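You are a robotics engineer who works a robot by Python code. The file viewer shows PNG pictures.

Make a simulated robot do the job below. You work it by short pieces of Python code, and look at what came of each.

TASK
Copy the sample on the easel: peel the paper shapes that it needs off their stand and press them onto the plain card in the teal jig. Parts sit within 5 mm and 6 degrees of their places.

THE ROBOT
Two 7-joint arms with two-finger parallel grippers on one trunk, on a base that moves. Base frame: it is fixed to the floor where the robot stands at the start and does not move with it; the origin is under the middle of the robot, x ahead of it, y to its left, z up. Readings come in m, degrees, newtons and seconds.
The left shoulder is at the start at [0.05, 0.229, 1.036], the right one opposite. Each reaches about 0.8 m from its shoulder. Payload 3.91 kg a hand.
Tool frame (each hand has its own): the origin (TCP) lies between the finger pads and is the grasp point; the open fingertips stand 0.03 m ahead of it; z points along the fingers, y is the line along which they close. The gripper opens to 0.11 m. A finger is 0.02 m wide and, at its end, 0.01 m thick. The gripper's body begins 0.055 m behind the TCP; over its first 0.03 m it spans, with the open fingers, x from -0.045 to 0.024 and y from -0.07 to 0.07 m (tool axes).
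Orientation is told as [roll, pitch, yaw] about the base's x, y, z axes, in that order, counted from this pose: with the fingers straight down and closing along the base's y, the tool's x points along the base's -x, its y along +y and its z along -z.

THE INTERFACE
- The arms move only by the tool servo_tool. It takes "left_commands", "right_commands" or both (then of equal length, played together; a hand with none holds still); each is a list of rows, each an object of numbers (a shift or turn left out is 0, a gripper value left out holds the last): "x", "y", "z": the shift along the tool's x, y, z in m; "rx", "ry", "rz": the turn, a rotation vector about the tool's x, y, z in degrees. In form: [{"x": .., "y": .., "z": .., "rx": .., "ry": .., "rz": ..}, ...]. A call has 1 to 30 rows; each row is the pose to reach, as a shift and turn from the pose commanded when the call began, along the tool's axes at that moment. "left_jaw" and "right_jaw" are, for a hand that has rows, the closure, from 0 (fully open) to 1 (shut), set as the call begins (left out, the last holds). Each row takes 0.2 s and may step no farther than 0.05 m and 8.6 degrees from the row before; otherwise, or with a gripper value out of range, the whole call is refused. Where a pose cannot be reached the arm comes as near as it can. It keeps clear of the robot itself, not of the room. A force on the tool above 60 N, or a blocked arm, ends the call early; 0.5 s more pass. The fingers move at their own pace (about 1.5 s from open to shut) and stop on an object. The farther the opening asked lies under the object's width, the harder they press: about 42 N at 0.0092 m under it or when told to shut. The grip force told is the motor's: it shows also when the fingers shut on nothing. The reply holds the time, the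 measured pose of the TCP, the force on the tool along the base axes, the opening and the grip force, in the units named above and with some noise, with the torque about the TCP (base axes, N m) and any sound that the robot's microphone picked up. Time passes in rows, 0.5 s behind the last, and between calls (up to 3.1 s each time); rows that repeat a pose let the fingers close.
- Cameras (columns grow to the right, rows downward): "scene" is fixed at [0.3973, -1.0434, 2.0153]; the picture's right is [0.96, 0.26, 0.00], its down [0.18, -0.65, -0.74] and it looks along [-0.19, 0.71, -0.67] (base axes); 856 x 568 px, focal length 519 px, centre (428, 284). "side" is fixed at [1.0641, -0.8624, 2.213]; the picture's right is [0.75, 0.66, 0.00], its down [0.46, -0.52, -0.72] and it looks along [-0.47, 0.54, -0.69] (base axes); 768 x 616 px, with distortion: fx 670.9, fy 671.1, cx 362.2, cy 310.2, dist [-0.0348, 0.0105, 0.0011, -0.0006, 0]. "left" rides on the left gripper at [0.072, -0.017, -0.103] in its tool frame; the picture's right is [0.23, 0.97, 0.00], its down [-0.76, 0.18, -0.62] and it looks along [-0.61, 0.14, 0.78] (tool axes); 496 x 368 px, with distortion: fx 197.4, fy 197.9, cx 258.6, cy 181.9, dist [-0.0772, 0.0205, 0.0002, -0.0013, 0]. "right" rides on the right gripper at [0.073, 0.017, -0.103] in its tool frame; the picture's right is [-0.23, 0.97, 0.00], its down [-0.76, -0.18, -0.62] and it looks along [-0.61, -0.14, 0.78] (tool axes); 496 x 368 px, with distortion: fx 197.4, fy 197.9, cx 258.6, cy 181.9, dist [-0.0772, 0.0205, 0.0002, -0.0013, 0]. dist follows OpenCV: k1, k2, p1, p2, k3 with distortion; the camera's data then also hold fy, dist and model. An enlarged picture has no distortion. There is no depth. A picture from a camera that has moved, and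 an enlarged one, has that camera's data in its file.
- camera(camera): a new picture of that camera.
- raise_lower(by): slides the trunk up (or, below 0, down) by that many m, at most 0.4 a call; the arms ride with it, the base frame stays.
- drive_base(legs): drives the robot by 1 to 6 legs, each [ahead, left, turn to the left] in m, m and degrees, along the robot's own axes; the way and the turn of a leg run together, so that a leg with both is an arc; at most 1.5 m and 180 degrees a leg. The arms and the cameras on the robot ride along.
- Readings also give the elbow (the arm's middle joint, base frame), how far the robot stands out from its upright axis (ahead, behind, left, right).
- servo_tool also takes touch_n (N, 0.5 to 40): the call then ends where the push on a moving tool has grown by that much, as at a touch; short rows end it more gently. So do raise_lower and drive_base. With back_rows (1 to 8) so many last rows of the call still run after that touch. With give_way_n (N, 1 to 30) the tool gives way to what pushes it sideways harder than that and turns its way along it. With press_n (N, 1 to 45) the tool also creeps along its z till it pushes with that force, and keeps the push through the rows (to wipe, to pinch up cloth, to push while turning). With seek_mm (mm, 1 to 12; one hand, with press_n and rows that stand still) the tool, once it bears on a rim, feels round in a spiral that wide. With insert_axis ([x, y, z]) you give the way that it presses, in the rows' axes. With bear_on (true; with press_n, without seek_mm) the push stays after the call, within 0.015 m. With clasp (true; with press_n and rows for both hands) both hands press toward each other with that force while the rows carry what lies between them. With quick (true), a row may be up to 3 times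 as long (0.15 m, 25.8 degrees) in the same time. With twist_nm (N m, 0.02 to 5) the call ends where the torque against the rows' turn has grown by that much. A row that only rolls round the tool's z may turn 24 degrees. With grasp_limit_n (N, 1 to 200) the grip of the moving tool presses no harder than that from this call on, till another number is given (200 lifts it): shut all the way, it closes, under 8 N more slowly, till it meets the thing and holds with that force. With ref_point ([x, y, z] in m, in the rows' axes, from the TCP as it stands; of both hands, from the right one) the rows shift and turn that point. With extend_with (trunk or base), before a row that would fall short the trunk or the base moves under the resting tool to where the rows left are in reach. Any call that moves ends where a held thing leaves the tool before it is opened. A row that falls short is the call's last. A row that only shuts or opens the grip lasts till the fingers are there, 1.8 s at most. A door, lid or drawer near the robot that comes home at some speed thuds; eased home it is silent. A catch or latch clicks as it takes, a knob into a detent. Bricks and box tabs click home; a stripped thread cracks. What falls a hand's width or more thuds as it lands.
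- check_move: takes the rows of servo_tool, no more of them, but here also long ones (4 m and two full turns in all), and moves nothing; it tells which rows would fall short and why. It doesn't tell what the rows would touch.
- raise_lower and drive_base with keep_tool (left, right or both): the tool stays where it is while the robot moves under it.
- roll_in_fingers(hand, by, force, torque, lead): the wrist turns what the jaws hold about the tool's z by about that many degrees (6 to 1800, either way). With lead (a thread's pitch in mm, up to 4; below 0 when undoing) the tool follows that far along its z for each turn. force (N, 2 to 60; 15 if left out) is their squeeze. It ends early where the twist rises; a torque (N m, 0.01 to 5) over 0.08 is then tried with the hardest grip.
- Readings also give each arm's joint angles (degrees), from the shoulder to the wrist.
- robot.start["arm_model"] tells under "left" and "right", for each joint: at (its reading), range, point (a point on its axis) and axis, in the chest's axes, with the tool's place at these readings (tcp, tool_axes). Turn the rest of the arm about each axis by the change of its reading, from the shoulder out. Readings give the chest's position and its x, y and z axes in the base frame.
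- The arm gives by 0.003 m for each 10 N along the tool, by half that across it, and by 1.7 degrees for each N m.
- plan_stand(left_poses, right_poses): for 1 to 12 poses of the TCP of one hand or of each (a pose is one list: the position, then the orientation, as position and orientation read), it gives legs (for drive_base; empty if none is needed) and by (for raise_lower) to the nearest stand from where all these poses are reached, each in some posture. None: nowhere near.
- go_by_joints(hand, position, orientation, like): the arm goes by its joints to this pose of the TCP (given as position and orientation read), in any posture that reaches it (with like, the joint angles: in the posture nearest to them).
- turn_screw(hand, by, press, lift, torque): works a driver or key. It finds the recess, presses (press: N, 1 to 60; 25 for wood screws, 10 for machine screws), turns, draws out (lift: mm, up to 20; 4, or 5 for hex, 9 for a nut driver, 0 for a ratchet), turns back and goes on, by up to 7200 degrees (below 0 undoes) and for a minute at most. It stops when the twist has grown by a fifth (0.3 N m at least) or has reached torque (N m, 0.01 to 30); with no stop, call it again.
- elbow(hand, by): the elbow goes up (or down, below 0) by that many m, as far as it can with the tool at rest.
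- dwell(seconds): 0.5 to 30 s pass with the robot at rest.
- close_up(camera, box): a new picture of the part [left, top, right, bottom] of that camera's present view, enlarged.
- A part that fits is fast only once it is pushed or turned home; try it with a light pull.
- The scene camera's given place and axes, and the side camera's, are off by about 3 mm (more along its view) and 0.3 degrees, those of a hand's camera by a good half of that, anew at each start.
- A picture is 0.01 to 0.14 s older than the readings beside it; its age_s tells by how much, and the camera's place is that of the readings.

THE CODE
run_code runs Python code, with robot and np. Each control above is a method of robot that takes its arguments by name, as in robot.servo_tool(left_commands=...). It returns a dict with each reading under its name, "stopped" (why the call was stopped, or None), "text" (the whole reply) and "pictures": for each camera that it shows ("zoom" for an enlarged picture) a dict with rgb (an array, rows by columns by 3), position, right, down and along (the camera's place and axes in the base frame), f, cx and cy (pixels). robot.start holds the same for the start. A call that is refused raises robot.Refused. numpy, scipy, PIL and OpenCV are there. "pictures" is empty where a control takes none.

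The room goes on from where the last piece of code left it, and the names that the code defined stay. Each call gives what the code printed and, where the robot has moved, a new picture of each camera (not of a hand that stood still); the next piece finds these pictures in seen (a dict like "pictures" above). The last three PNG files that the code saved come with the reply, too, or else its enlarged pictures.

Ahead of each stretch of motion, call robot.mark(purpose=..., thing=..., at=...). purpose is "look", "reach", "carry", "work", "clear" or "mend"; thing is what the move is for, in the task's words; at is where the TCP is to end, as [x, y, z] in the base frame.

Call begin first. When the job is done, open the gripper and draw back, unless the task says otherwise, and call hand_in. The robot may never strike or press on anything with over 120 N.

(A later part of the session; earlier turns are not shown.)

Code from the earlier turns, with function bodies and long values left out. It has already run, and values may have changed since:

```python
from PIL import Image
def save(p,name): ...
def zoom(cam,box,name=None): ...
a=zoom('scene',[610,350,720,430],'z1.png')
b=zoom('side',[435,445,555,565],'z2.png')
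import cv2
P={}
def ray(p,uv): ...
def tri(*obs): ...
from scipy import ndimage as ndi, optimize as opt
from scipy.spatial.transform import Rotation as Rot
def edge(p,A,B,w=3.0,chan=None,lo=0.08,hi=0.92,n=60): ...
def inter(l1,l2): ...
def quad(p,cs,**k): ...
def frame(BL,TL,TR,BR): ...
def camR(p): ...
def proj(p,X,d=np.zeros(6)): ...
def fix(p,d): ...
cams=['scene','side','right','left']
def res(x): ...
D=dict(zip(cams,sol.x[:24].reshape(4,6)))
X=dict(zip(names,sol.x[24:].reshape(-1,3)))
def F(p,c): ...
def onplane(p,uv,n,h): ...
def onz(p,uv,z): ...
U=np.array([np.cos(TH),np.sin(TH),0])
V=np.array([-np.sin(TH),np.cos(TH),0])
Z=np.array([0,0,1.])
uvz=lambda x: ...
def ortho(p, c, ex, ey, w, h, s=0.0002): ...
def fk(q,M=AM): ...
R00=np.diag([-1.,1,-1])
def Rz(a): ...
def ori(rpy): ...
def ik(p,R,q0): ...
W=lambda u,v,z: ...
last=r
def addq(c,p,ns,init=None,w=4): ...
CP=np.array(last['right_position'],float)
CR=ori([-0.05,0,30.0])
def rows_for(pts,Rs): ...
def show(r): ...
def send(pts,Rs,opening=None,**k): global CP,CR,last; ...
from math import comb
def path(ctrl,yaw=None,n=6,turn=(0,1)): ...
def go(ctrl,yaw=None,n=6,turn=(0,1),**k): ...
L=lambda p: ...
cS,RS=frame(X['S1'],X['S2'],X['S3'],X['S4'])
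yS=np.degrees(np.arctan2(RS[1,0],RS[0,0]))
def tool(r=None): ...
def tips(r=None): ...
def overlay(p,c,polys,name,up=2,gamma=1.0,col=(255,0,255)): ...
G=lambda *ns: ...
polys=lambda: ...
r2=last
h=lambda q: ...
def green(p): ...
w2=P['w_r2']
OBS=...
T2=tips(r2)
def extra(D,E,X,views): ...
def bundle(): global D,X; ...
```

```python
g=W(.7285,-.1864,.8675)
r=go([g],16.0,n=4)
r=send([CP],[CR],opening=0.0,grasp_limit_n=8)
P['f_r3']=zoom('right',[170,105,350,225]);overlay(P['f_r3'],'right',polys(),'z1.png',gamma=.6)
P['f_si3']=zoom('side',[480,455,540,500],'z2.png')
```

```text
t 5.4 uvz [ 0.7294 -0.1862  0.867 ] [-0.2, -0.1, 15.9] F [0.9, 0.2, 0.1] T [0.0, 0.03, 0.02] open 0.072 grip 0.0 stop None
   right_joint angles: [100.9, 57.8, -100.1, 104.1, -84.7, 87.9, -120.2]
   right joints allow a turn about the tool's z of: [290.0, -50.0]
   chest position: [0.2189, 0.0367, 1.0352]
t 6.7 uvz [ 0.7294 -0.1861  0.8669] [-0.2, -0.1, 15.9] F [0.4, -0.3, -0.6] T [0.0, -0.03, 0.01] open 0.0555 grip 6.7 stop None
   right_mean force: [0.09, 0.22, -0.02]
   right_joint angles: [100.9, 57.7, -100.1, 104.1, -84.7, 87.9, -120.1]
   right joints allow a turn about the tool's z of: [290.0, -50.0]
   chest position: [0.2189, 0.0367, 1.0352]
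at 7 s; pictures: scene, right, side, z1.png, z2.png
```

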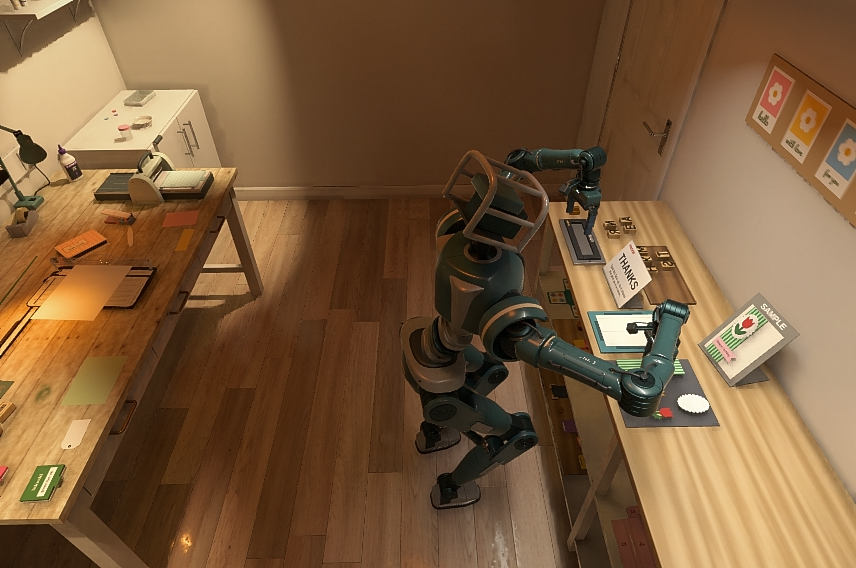

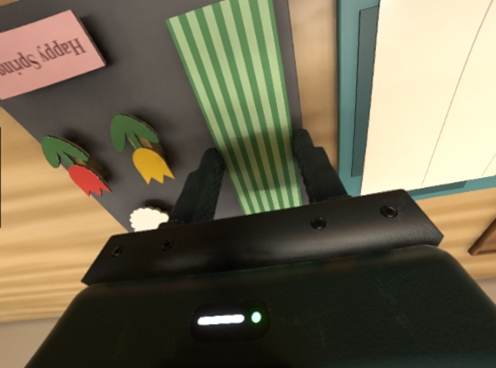

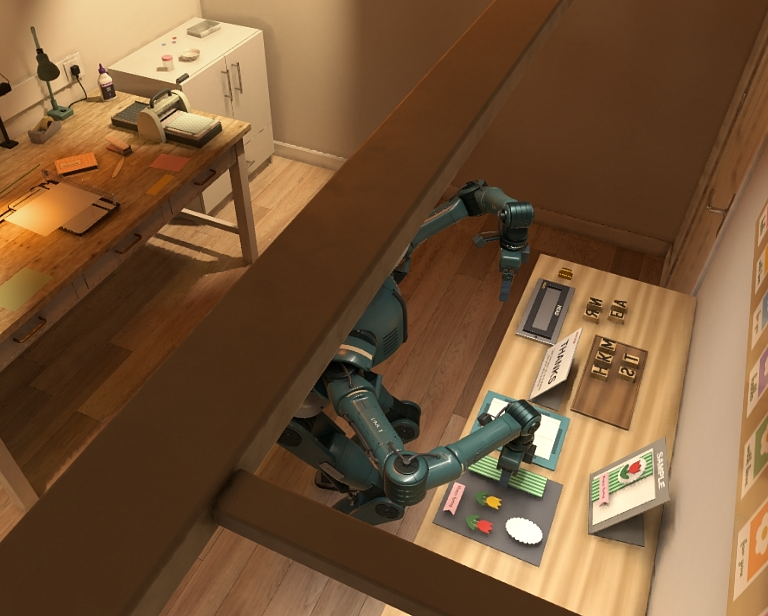

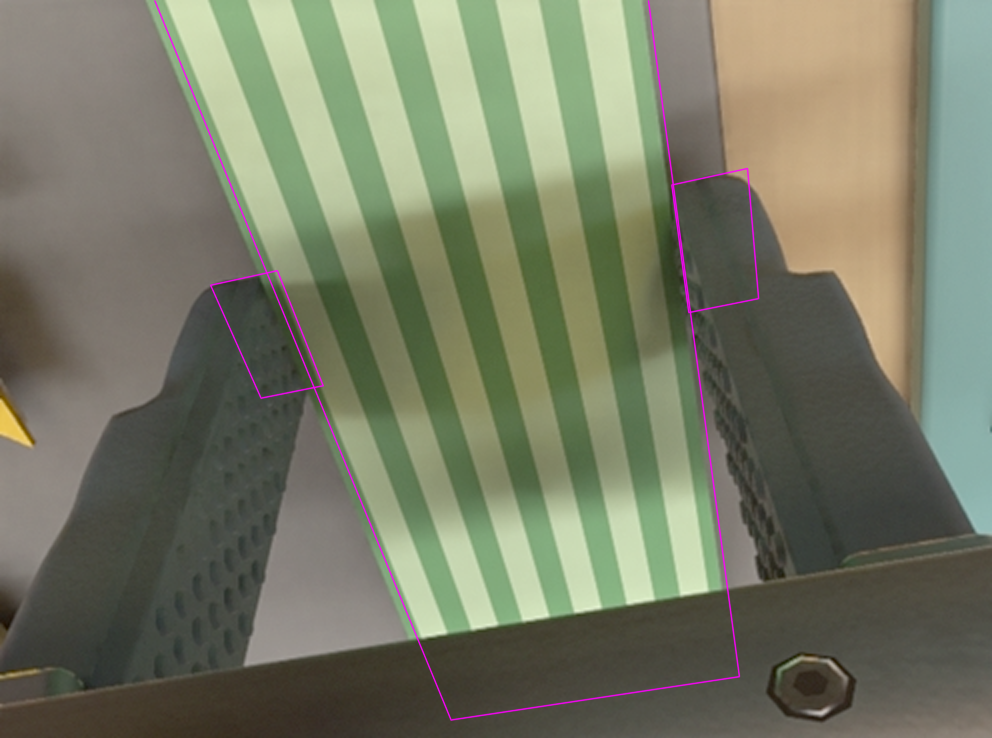

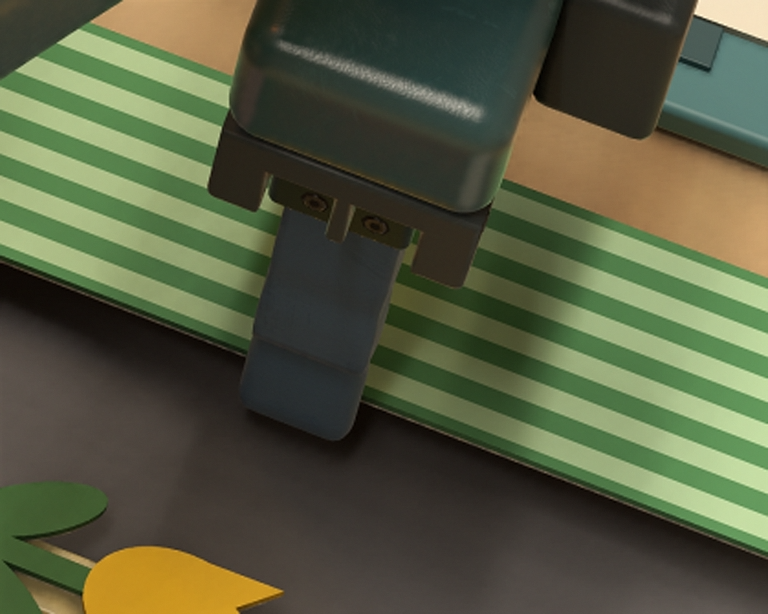

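```python
rg=last
BOXH=[140,0,340,225]
P['h_ref']=zoom('right',BOXH)
robot.mark(purpose='work',thing='peel the striped strip off the stand',at=L(CP+Z*.018))
r=send([CP+Z*d for d in(.001,.0025,.005,.010,.018)],[CR]*5)
P['h_now']=zoom('right',BOXH)
Image.fromarray(np.hstack([P['h_ref']['rgb'],P['h_now']['rgb']]).astype(np.uint8)).save('z1.png')
zoom('side',[440,430,570,530],'z2.png');
```

```text
t 8.1 uvz [ 0.7285 -0.1861  0.8845] [-0.2, -0.1, 15.9] F [0.3, -0.2, 0.1] T [0.04, 0.01, -0.02] open 0.0558 grip 6.5 stop None
   right_joint angles: [102.4, 57.7, -98.9, 103.8, -83.3, 90.2, -120.2]
   right joints allow a turn about the tool's z of: [290.0, -50.0]
   chest position: [0.2188, 0.0367, 1.0352]
at 8 s; pictures: scene, right, side, z1.png, z2.png
```

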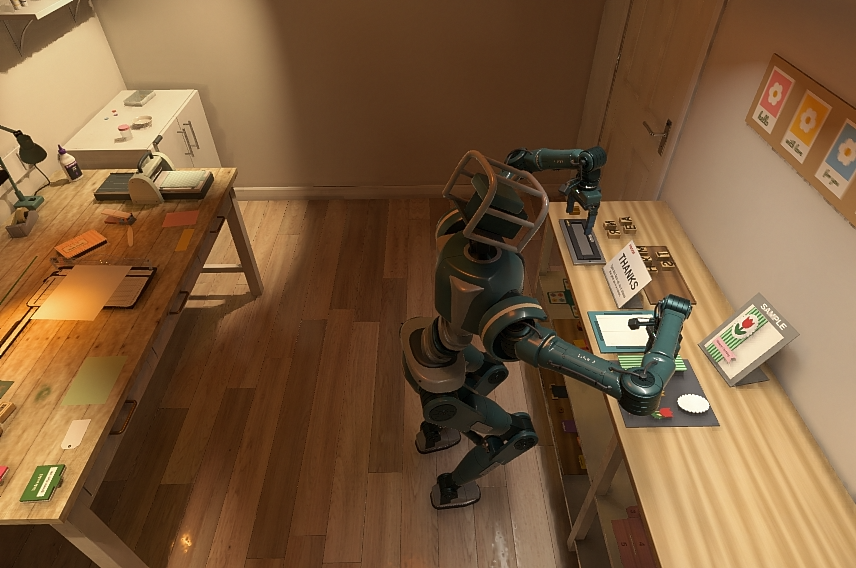

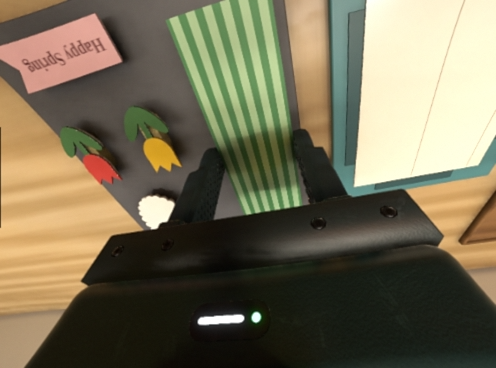

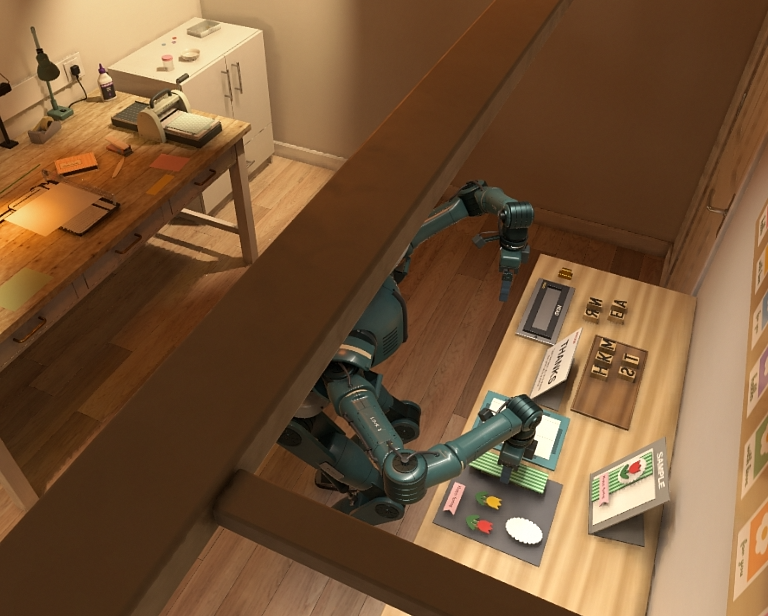

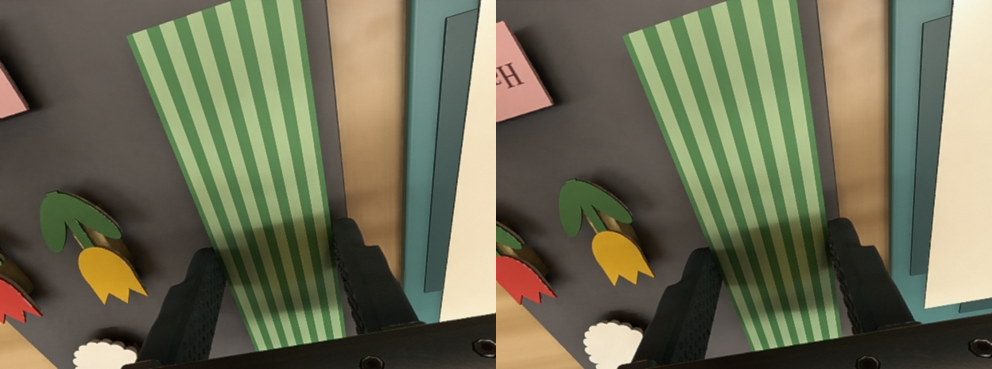

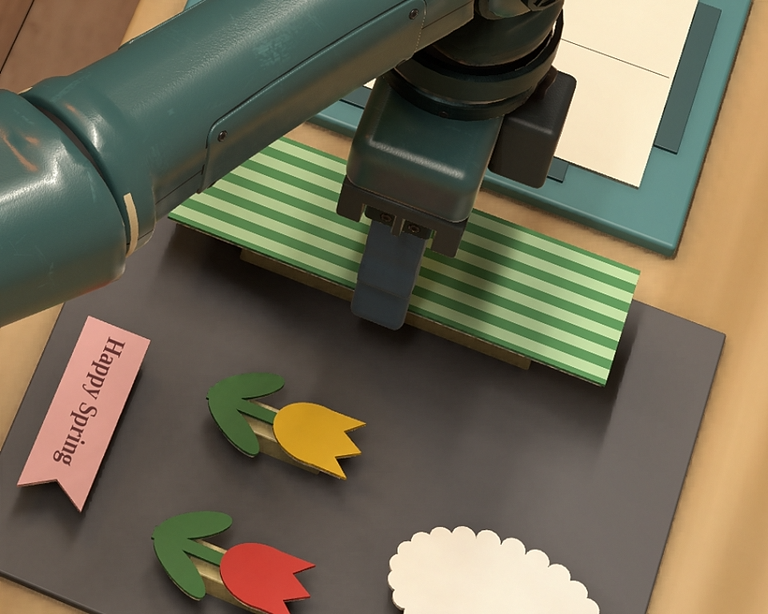

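```python
tS=W(.7191,-.0131,.8615)
robot.mark(purpose='carry',thing='striped strip to the card in the teal jig',at=L(tS))
r=go([CP+Z*.012+V*.03,tS+Z*.04,tS+Z*.009],15.95,n=9)
def cardpt(x,y,z=0): return W(.7179+x,-.0366+y,.8310+z)
def rect(x,y,l,w,z): return [cardpt(x+i*l/2,y+j*w/2,z) for i,j in((-1,1),(1,1),(1,-1),(-1,-1))]
hz=r['right_position'][2]-.0265-.831
pp=[rect(0,0,.178,.127,0),rect(0,.0235,.178,.056,hz)]
p=zoom('right',[60,0,360,225]);overlay(p,'right',pp,'z1.png')
p=zoom('side',[465,365,585,470]);overlay(p,'side',pp,'z2.png')
```

```text
t 10.3 uvz [ 0.7192 -0.0127  0.8698] [-0.2, -0.1, 15.9] F [0.5, -1.2, 0.7] T [-0.04, -0.01, 0.01] open 0.0558 grip 6.7 stop None
   right_joint angles: [99.2, 29.3, -98.4, 92.0, -82.1, 86.2, -104.0]
   right joints allow a turn about the tool's z of: [280.0, -60.0]
   chest position: [0.2198, 0.0361, 1.0364]
at 10 s; pictures: scene, right, side, z1.png, z2.png
```

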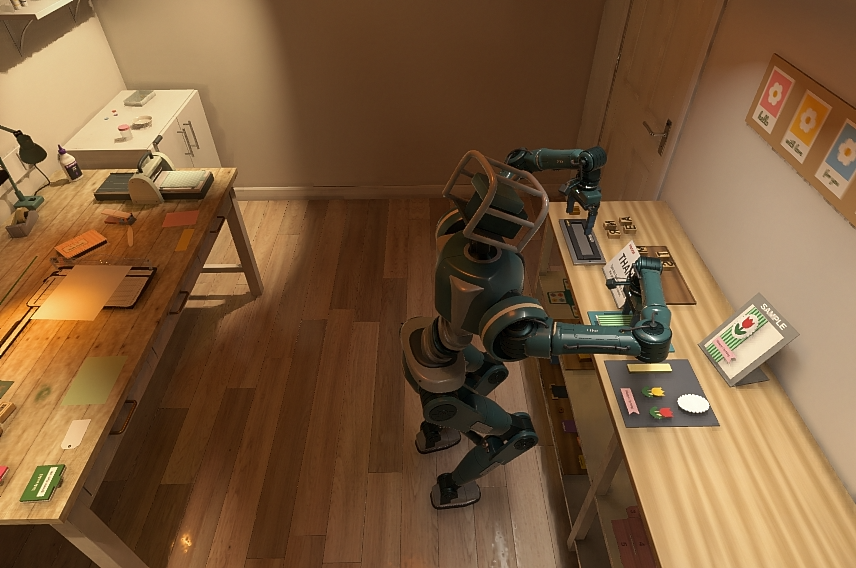

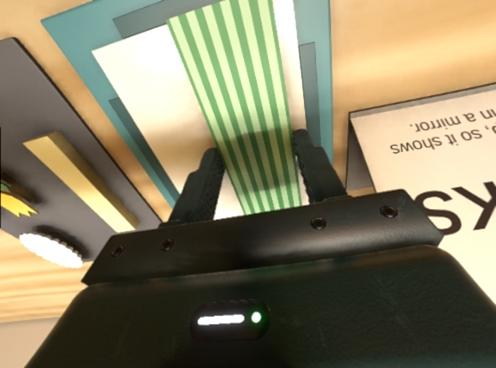

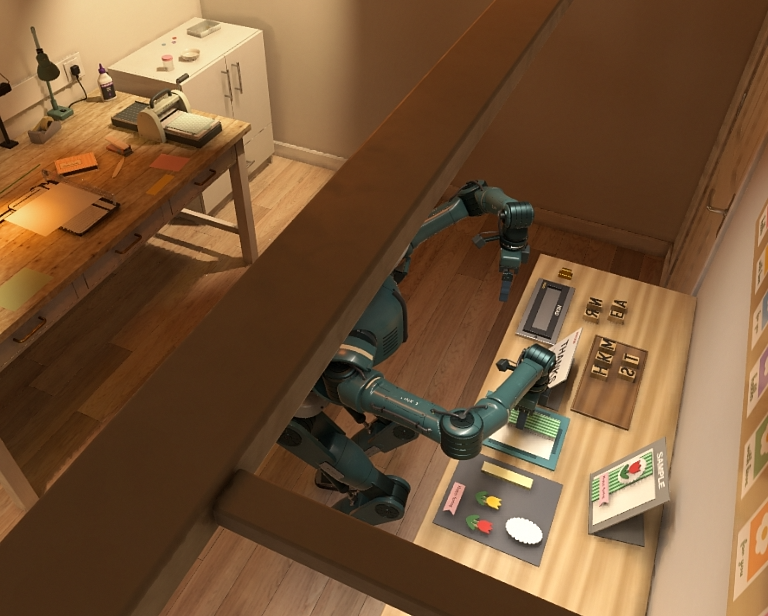

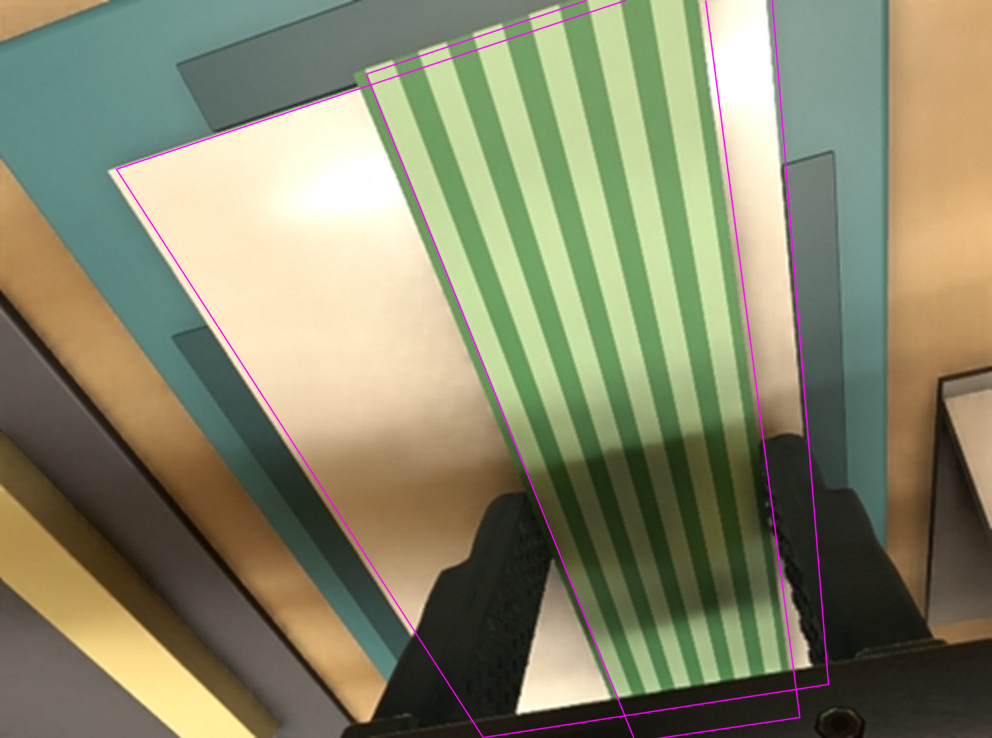

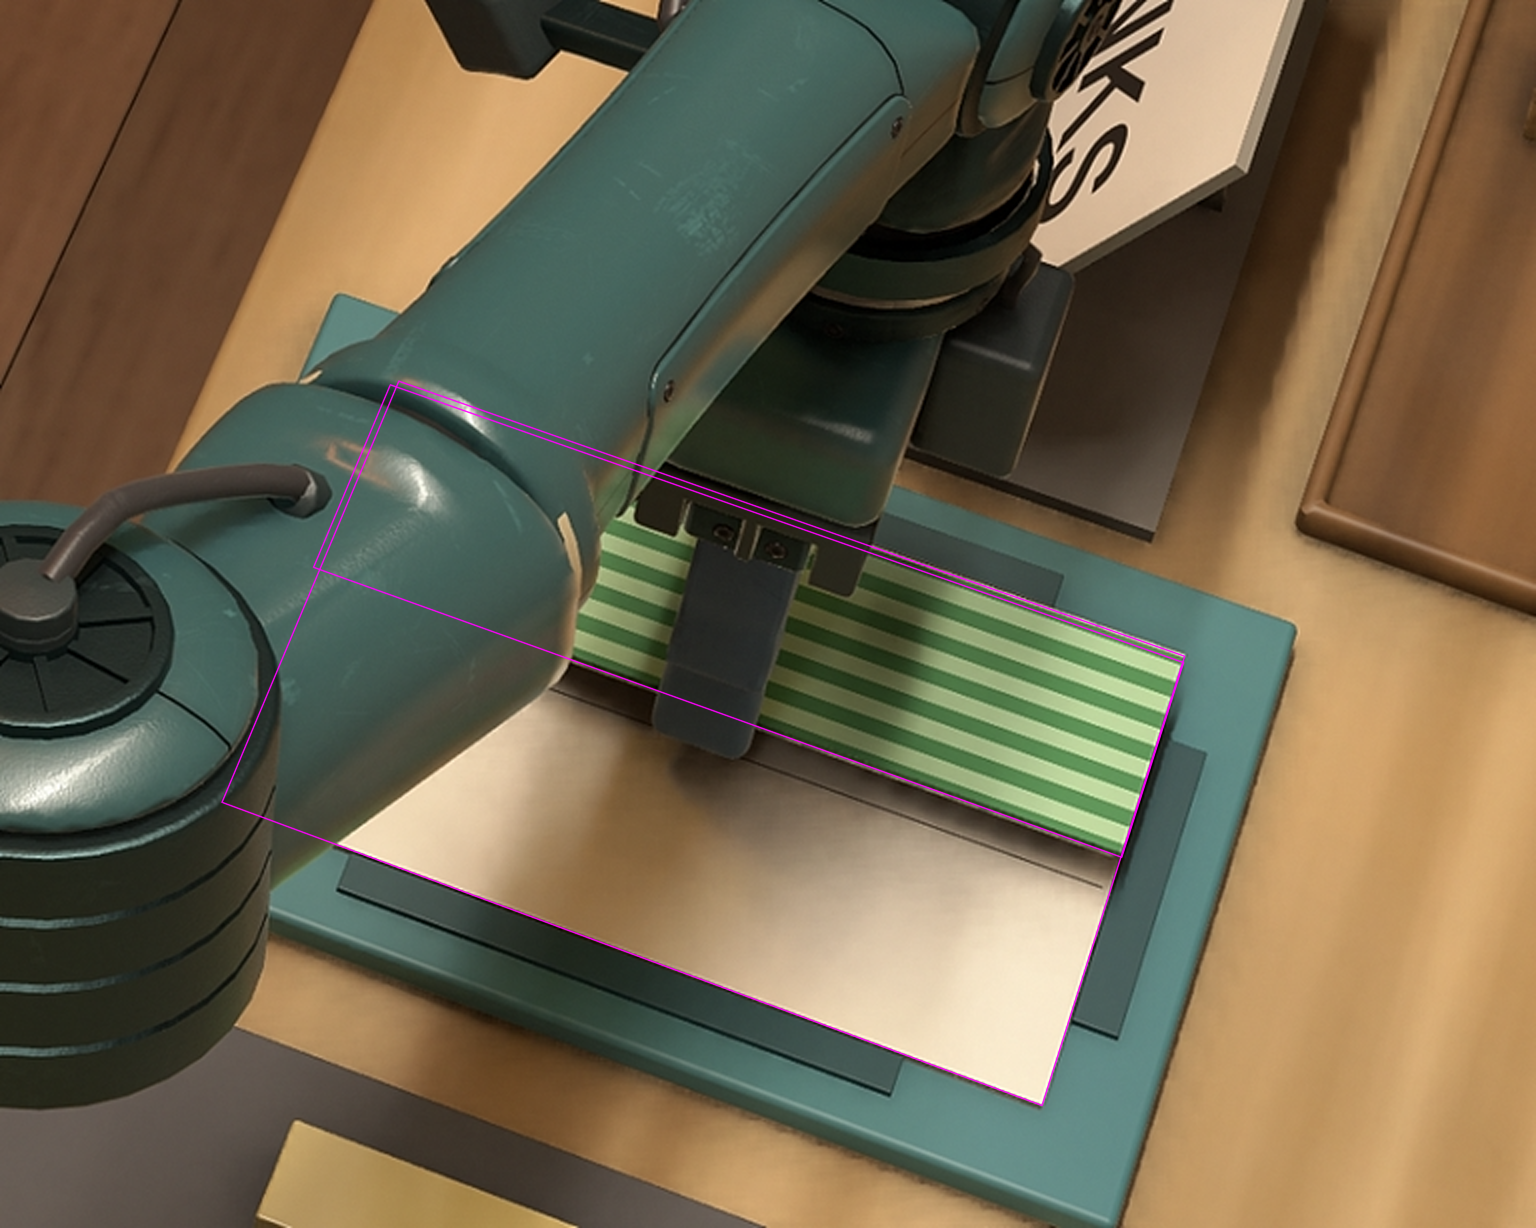

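```python
p0=CP.copy()
r=send([p0-Z*d for d in(.003,.006,.0075,.0085,.0095,.0105,.0113)],[CR]*7,touch_n=4)
pp=[rect(0,0,.178,.127,0),rect(0,.0235,.178,.056,.004)]
p=zoom('right',[60,0,360,225]);overlay(p,'right',pp,'z1.png')
p=zoom('side',[505,400,575,460],'z2.png')
```

```text
t 12.3 uvz [ 0.7192 -0.0125  0.8614] [-0.2, -0.1, 15.9] F [-0.9, -0.4, -0.4] T [0.0, 0.0, -0.03] open 0.0558 grip 6.7 stop stopped in row 7 (right hand): the force on the tool changed by as much as was asked; the commanded pose now lies on the row's line, as far along as the tool got
   right_joint angles: [98.3, 29.3, -98.7, 92.1, -83.0, 85.3, -104.0]
   right joints allow a turn about the tool's z of: [280.0, -60.0]
   chest position: [0.2197, 0.0362, 1.0363]
   stopped in row 7 (right hand): the force on the tool changed by as much as was asked; the commanded pose now lies on the row's line, as far along as the tool got
at 12 s; pictures: scene, right, side, z1.png, z2.png
```

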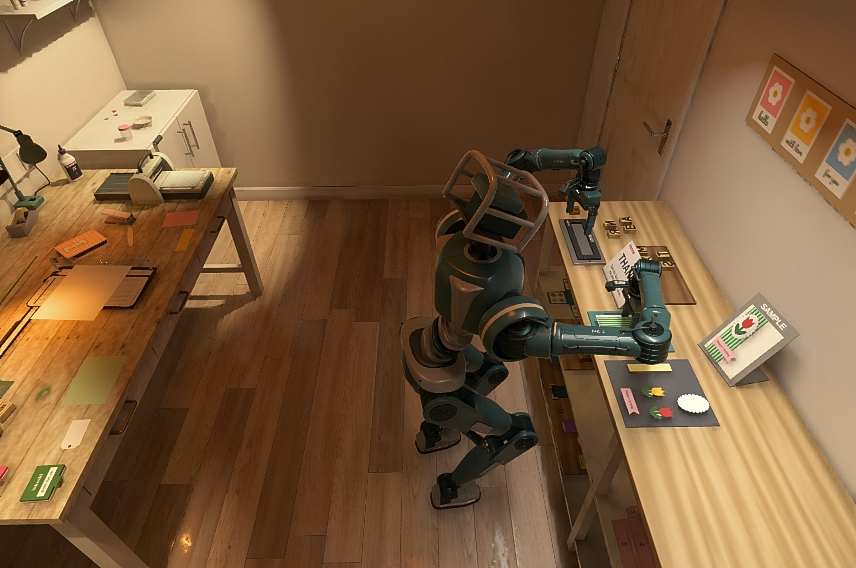

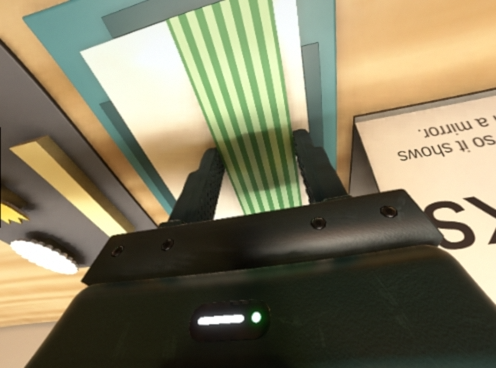

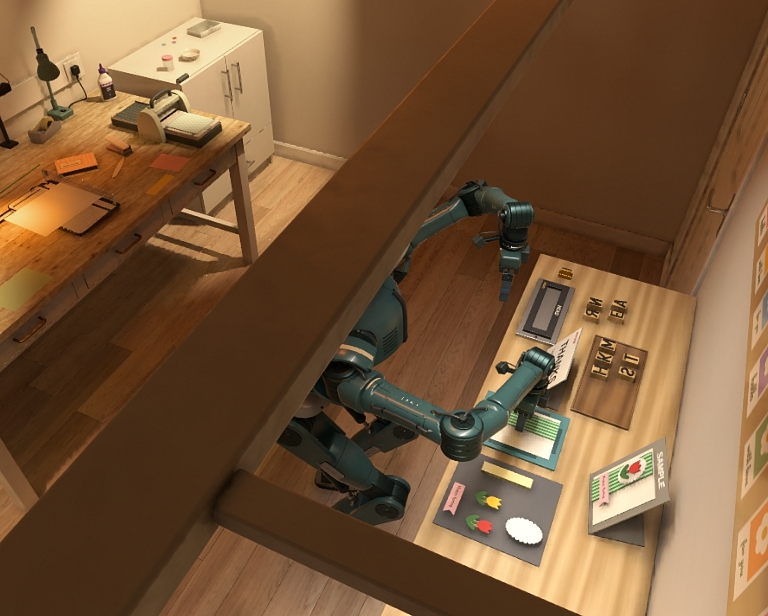

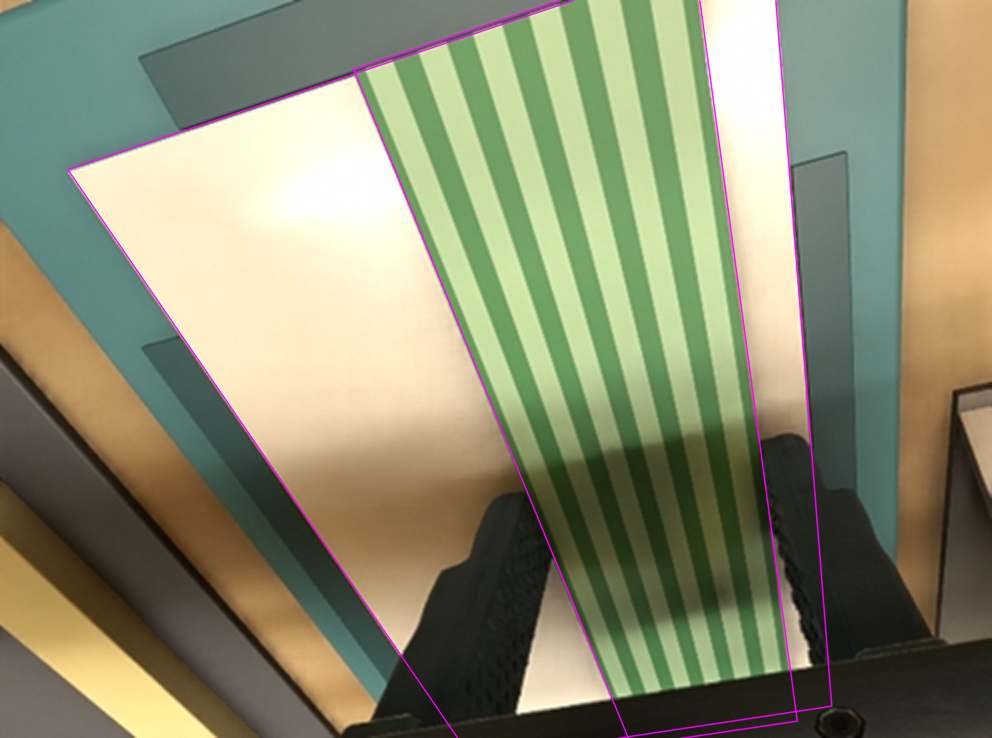

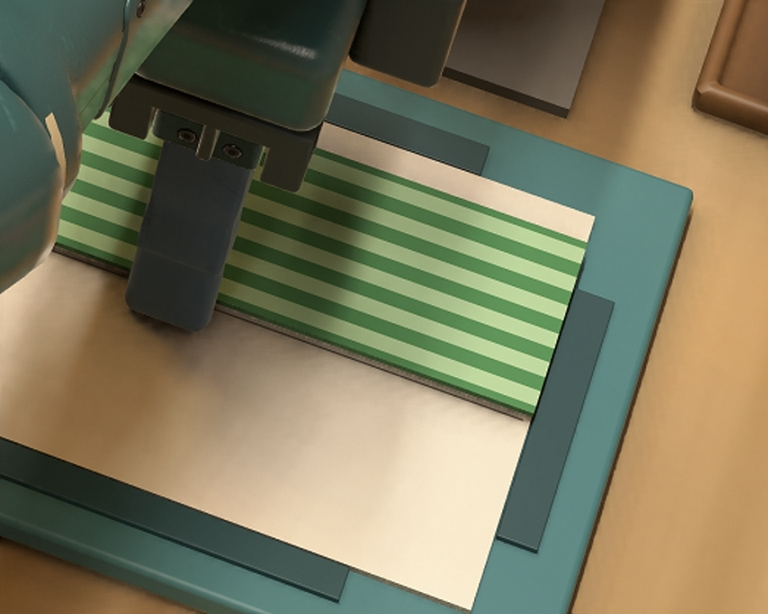

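```python
def syncz(force=0.0):
    CP[2]=last['right_position'][2]+.0004-force*.0003
syncz()
robot.mark(purpose='clear',thing='let go of the striped strip',at=L(CP+Z*.013))
p0=CP.copy()
r=send([p0,p0,p0,p0+Z*.005,p0+Z*.013],[CR]*5,opening=.066)
syncz()
robot.mark(purpose='work',thing='press the striped strip onto the card',at=L(W(.7191,-.0131,.865)))
p0=CP.copy();dz=p0[2]-.8675
r=send([p0-Z*dz*s for s in(.05,.15,.35,.65,1)],[CR]*5,opening=.014,grasp_limit_n=15)
print(CP)
```

```text
t 13.9 uvz [ 0.7183 -0.0129  0.8731] [-0.1, -0.1, 15.9] F [-0.8, 0.1, 0.3] T [-0.02, 0.01, 0.01] open 0.0658 grip 0.0 stop None
   right_joint angles: [99.4, 29.4, -97.9, 91.9, -81.9, 86.7, -104.1]
   right joints allow a turn about the tool's z of: [280.0, -60.0]
   chest position: [0.2197, 0.0362, 1.0364]
t 18.3 uvz [ 0.7191 -0.0144  0.866 ] [-0.2, -0.1, 15.9] F [0.6, -0.2, 0.4] T [-0.02, -0.02, 0.01] open 0.0134 grip 0.1 stop None
   right_joint angles: [98.7, 29.5, -98.2, 92.1, -82.6, 86.0, -104.0]
   right joints allow a turn about the tool's z of: [280.0, -60.0]
   chest position: [0.2198, 0.0362, 1.0364]
[0.6952 0.1844 0.8675]
at 18 s; pictures: scene, right, side
```

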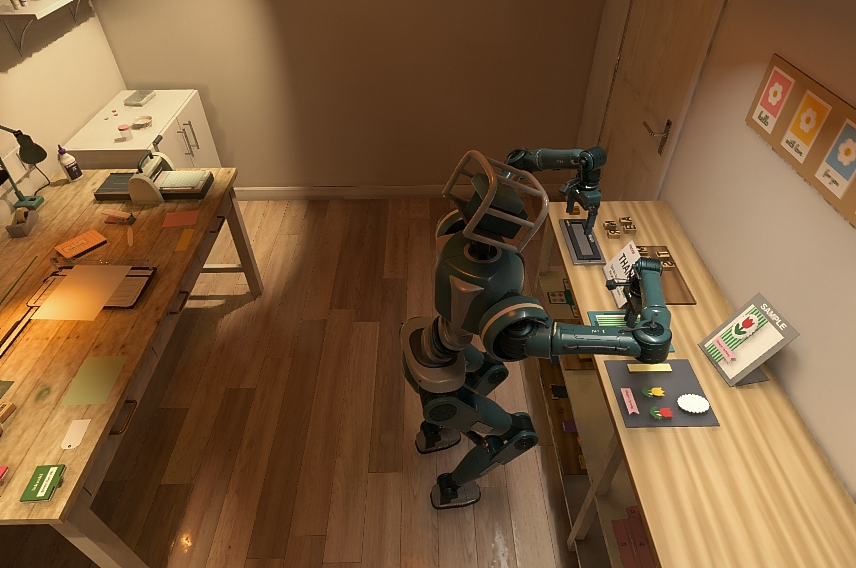

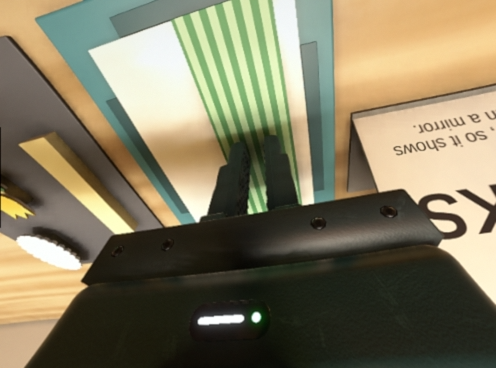

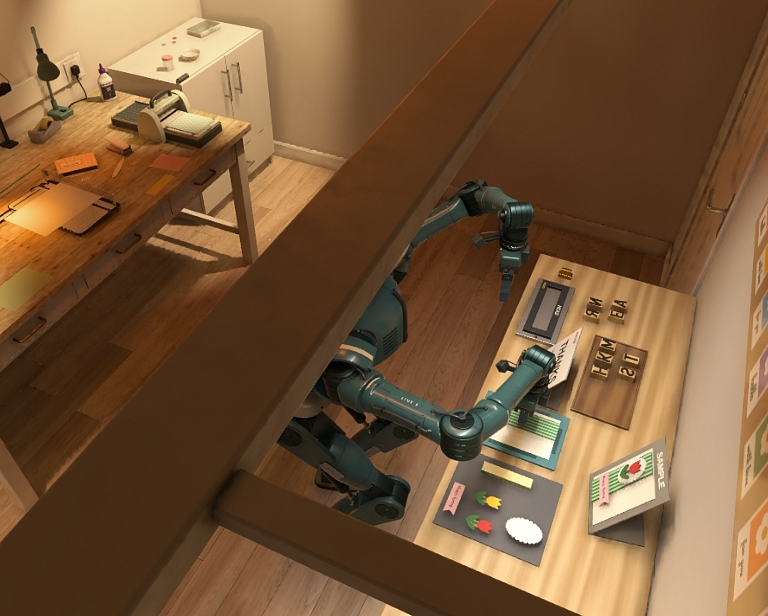

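```python
r=send([CP]*8,[CR]*8,press_n=16)
p=zoom('side',[465,365,585,470]);overlay(p,'side',pp,'z1.png',up=1)
P['st_sc2']=zoom('scene',[612,372,722,430]);P['st_si2']=zoom('side',[435,470,555,560])
cc=W(.74,-.32,.8404)
o1=ortho(F(P['st_sc2'],'scene'),cc,U,V,.14,.26,.00025);o2=ortho(F(P['st_si2'],'side'),cc,U,V,.14,.26,.00025)
Image.fromarray(np.hstack([o1,o2])).save('z2.png')
def blob(m,s,c):
    lab,n=ndi.label(m);k=np.argmax(np.bincount(lab.ravel())[1:])+1;m=ndi.binary_fill_holes(lab==k)
    j,i=np.nonzero(m);H,Wd=m.shape;u=c[0]+(H/2-j)*s;v=c[1]+(Wd/2-i)*s
    C=np.cov(u,v);ang=np.degrees(.5*np.arctan2(2*C[0,1],C[0,0]-C[1,1]))
    return 'mean %.4f %.4f  u %.4f..%.4f v %.4f..%.4f ang %.1f'%(u.mean(),v.mean(),u.min(),u.max(),v.min(),v.max(),ang)
for o in(o1,o2):
    o=o.astype(int);print('oval',blob((o[...,2]>195)&(o[...,1]>215),.00025,(.74,-.32)))
    print('bloom',blob((o[...,0]>170)&(o[...,1]<100),.00025,(.74,-.32)))
```

```text
t 20.1 uvz [ 0.7179 -0.0136  0.8639] [0.0, -0.1, 15.9] F [-0.4, -2.5, 14.6] T [-0.1, 0.07, -0.01] open 0.0134 grip 0.1 stop None
   right_mean force: [0.1, -2.45, 13.53]
   right_joint angles: [98.2, 29.5, -98.2, 92.0, -83.1, 85.7, -104.1]
   right joints allow a turn about the tool's z of: [280.0, -60.0]
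   chest position: [0.2188, 0.036, 1.0368]
oval mean 0.8030 -0.3115  u 0.7622..0.8438 v -0.3402..-0.2825 ang 0.0
bloom mean 0.7205 -0.3386  u 0.7043..0.7385 v -0.3515..-0.3257 ang 0.5
oval mean 0.8032 -0.3116  u 0.7622..0.8440 v -0.3405..-0.2825 ang 0.0
bloom mean 0.7207 -0.3387  u 0.7045..0.7385 v -0.3515..-0.3257 ang 0.0
at 20 s; pictures: scene, right, side, z1.png, z2.png
```

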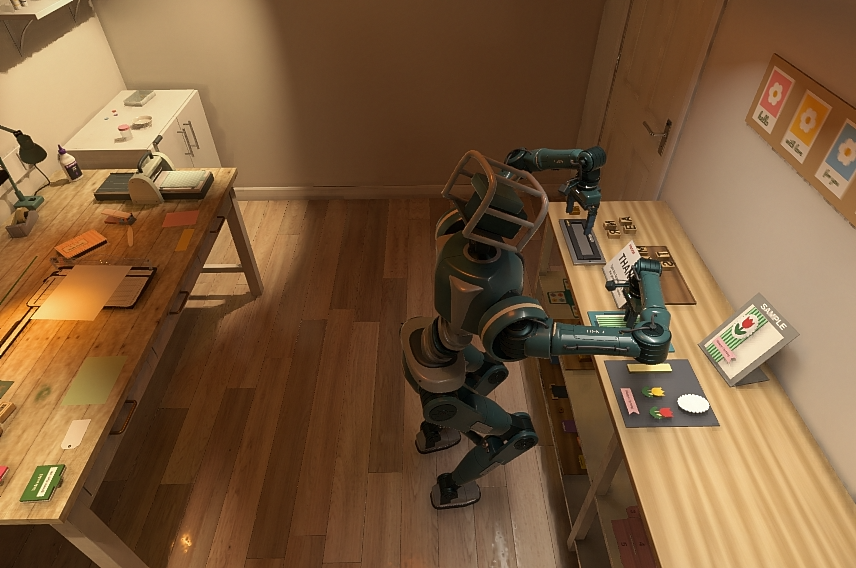

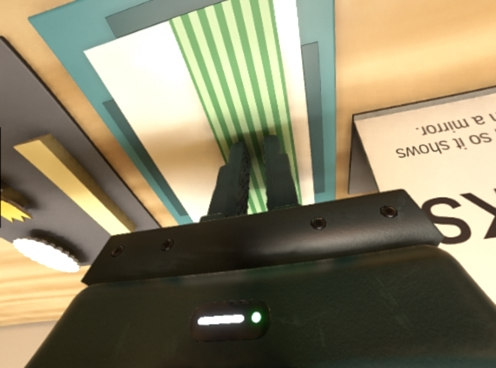

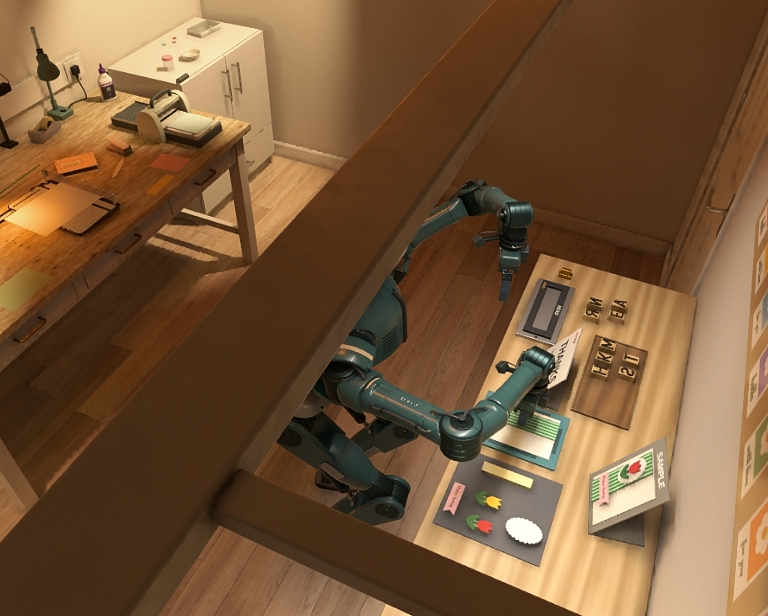

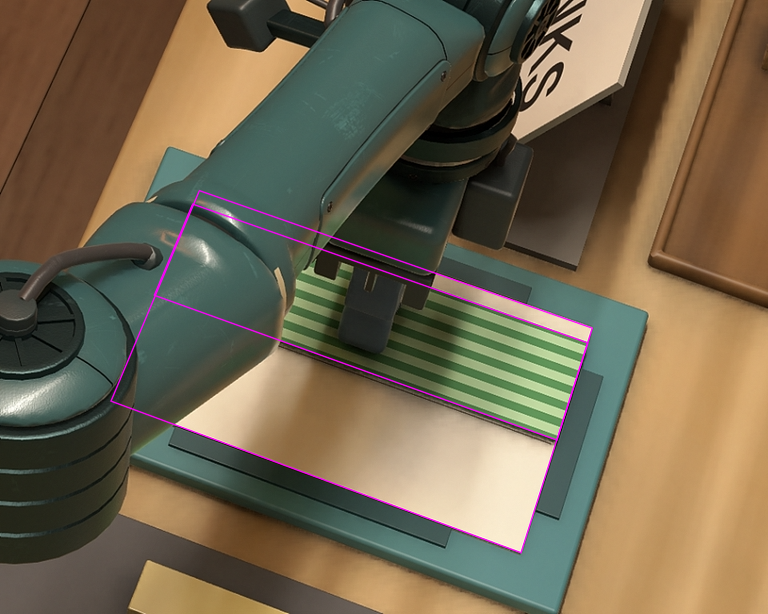

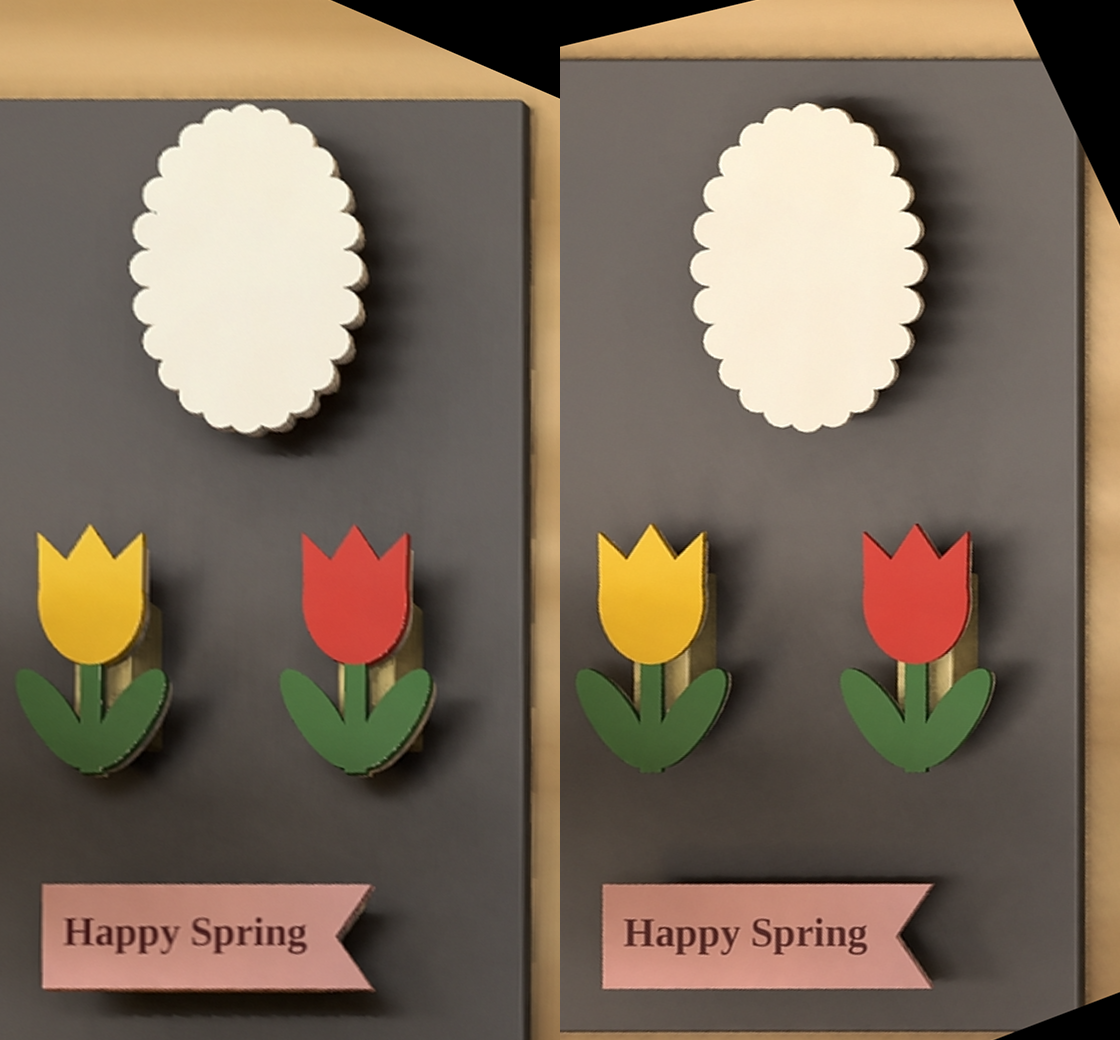

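```python
syncz(14.6)
robot.mark(purpose='clear',thing='lift off the striped strip',at=L(CP+Z*.016))
r=send([CP+Z*.006,CP+Z*.016],[CR]*2)
e1=np.array(r['right_position'])-CP
gO=W(.8031,-.3115,.8673)
robot.mark(purpose='reach',thing='scalloped oval on the stand',at=L(gO))
r=go([CP+(gO-CP)*.2+Z*.035,gO+Z*.055,gO+Z*.016],15.9,n=11,opening=.074)
e2=np.array(r['right_position'])-CP
print(uvz(e1),uvz(e2))
def ell(c,a_,b_): return [c+U*a_*np.cos(t)+V*b_*np.sin(t) for t in np.linspace(0,2*np.pi,60)]
pp=[ell(W(.8031,-.3115,.8404),.041,.029)]+tips()
p=zoom('right',[150,75,370,230]);overlay(p,'right',pp,'z1.png',gamma=.7)
p=zoom('side',[485,495,565,560]);overlay(p,'side',pp,'z2.png',up=1,gamma=.7)
```

```text
t 20.9 uvz [ 0.7181 -0.0124  0.8726] [-0.1, 0.0, 15.9] F [-0.4, -0.1, 0.6] T [-0.04, -0.02, -0.02] open 0.0134 grip 0.1 stop None
   right_joint angles: [99.0, 29.5, -97.7, 92.1, -82.3, 86.7, -104.1]
   right joints allow a turn about the tool's z of: [280.0, -60.0]
   chest position: [0.2188, 0.037, 1.0353]
t 23.6 uvz [ 0.8022 -0.3113  0.8801] [-0.1, 0.0, 15.9] F [-0.7, -0.2, -0.2] T [-0.02, -0.05, -0.02] open 0.0738 grip 0.2 stop None
   right_joint angles: [99.8, 63.6, -97.9, 82.7, -85.9, 91.5, -146.9]
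   right joints allow a turn about the tool's z of: [320.0, -20.0]
   chest position: [0.2188, 0.037, 1.0353]
[-0.001   0.0007 -0.0033] [-0.0009  0.0002 -0.0032]
at 24 s; pictures: scene, right, side, z1.png, z2.png
```

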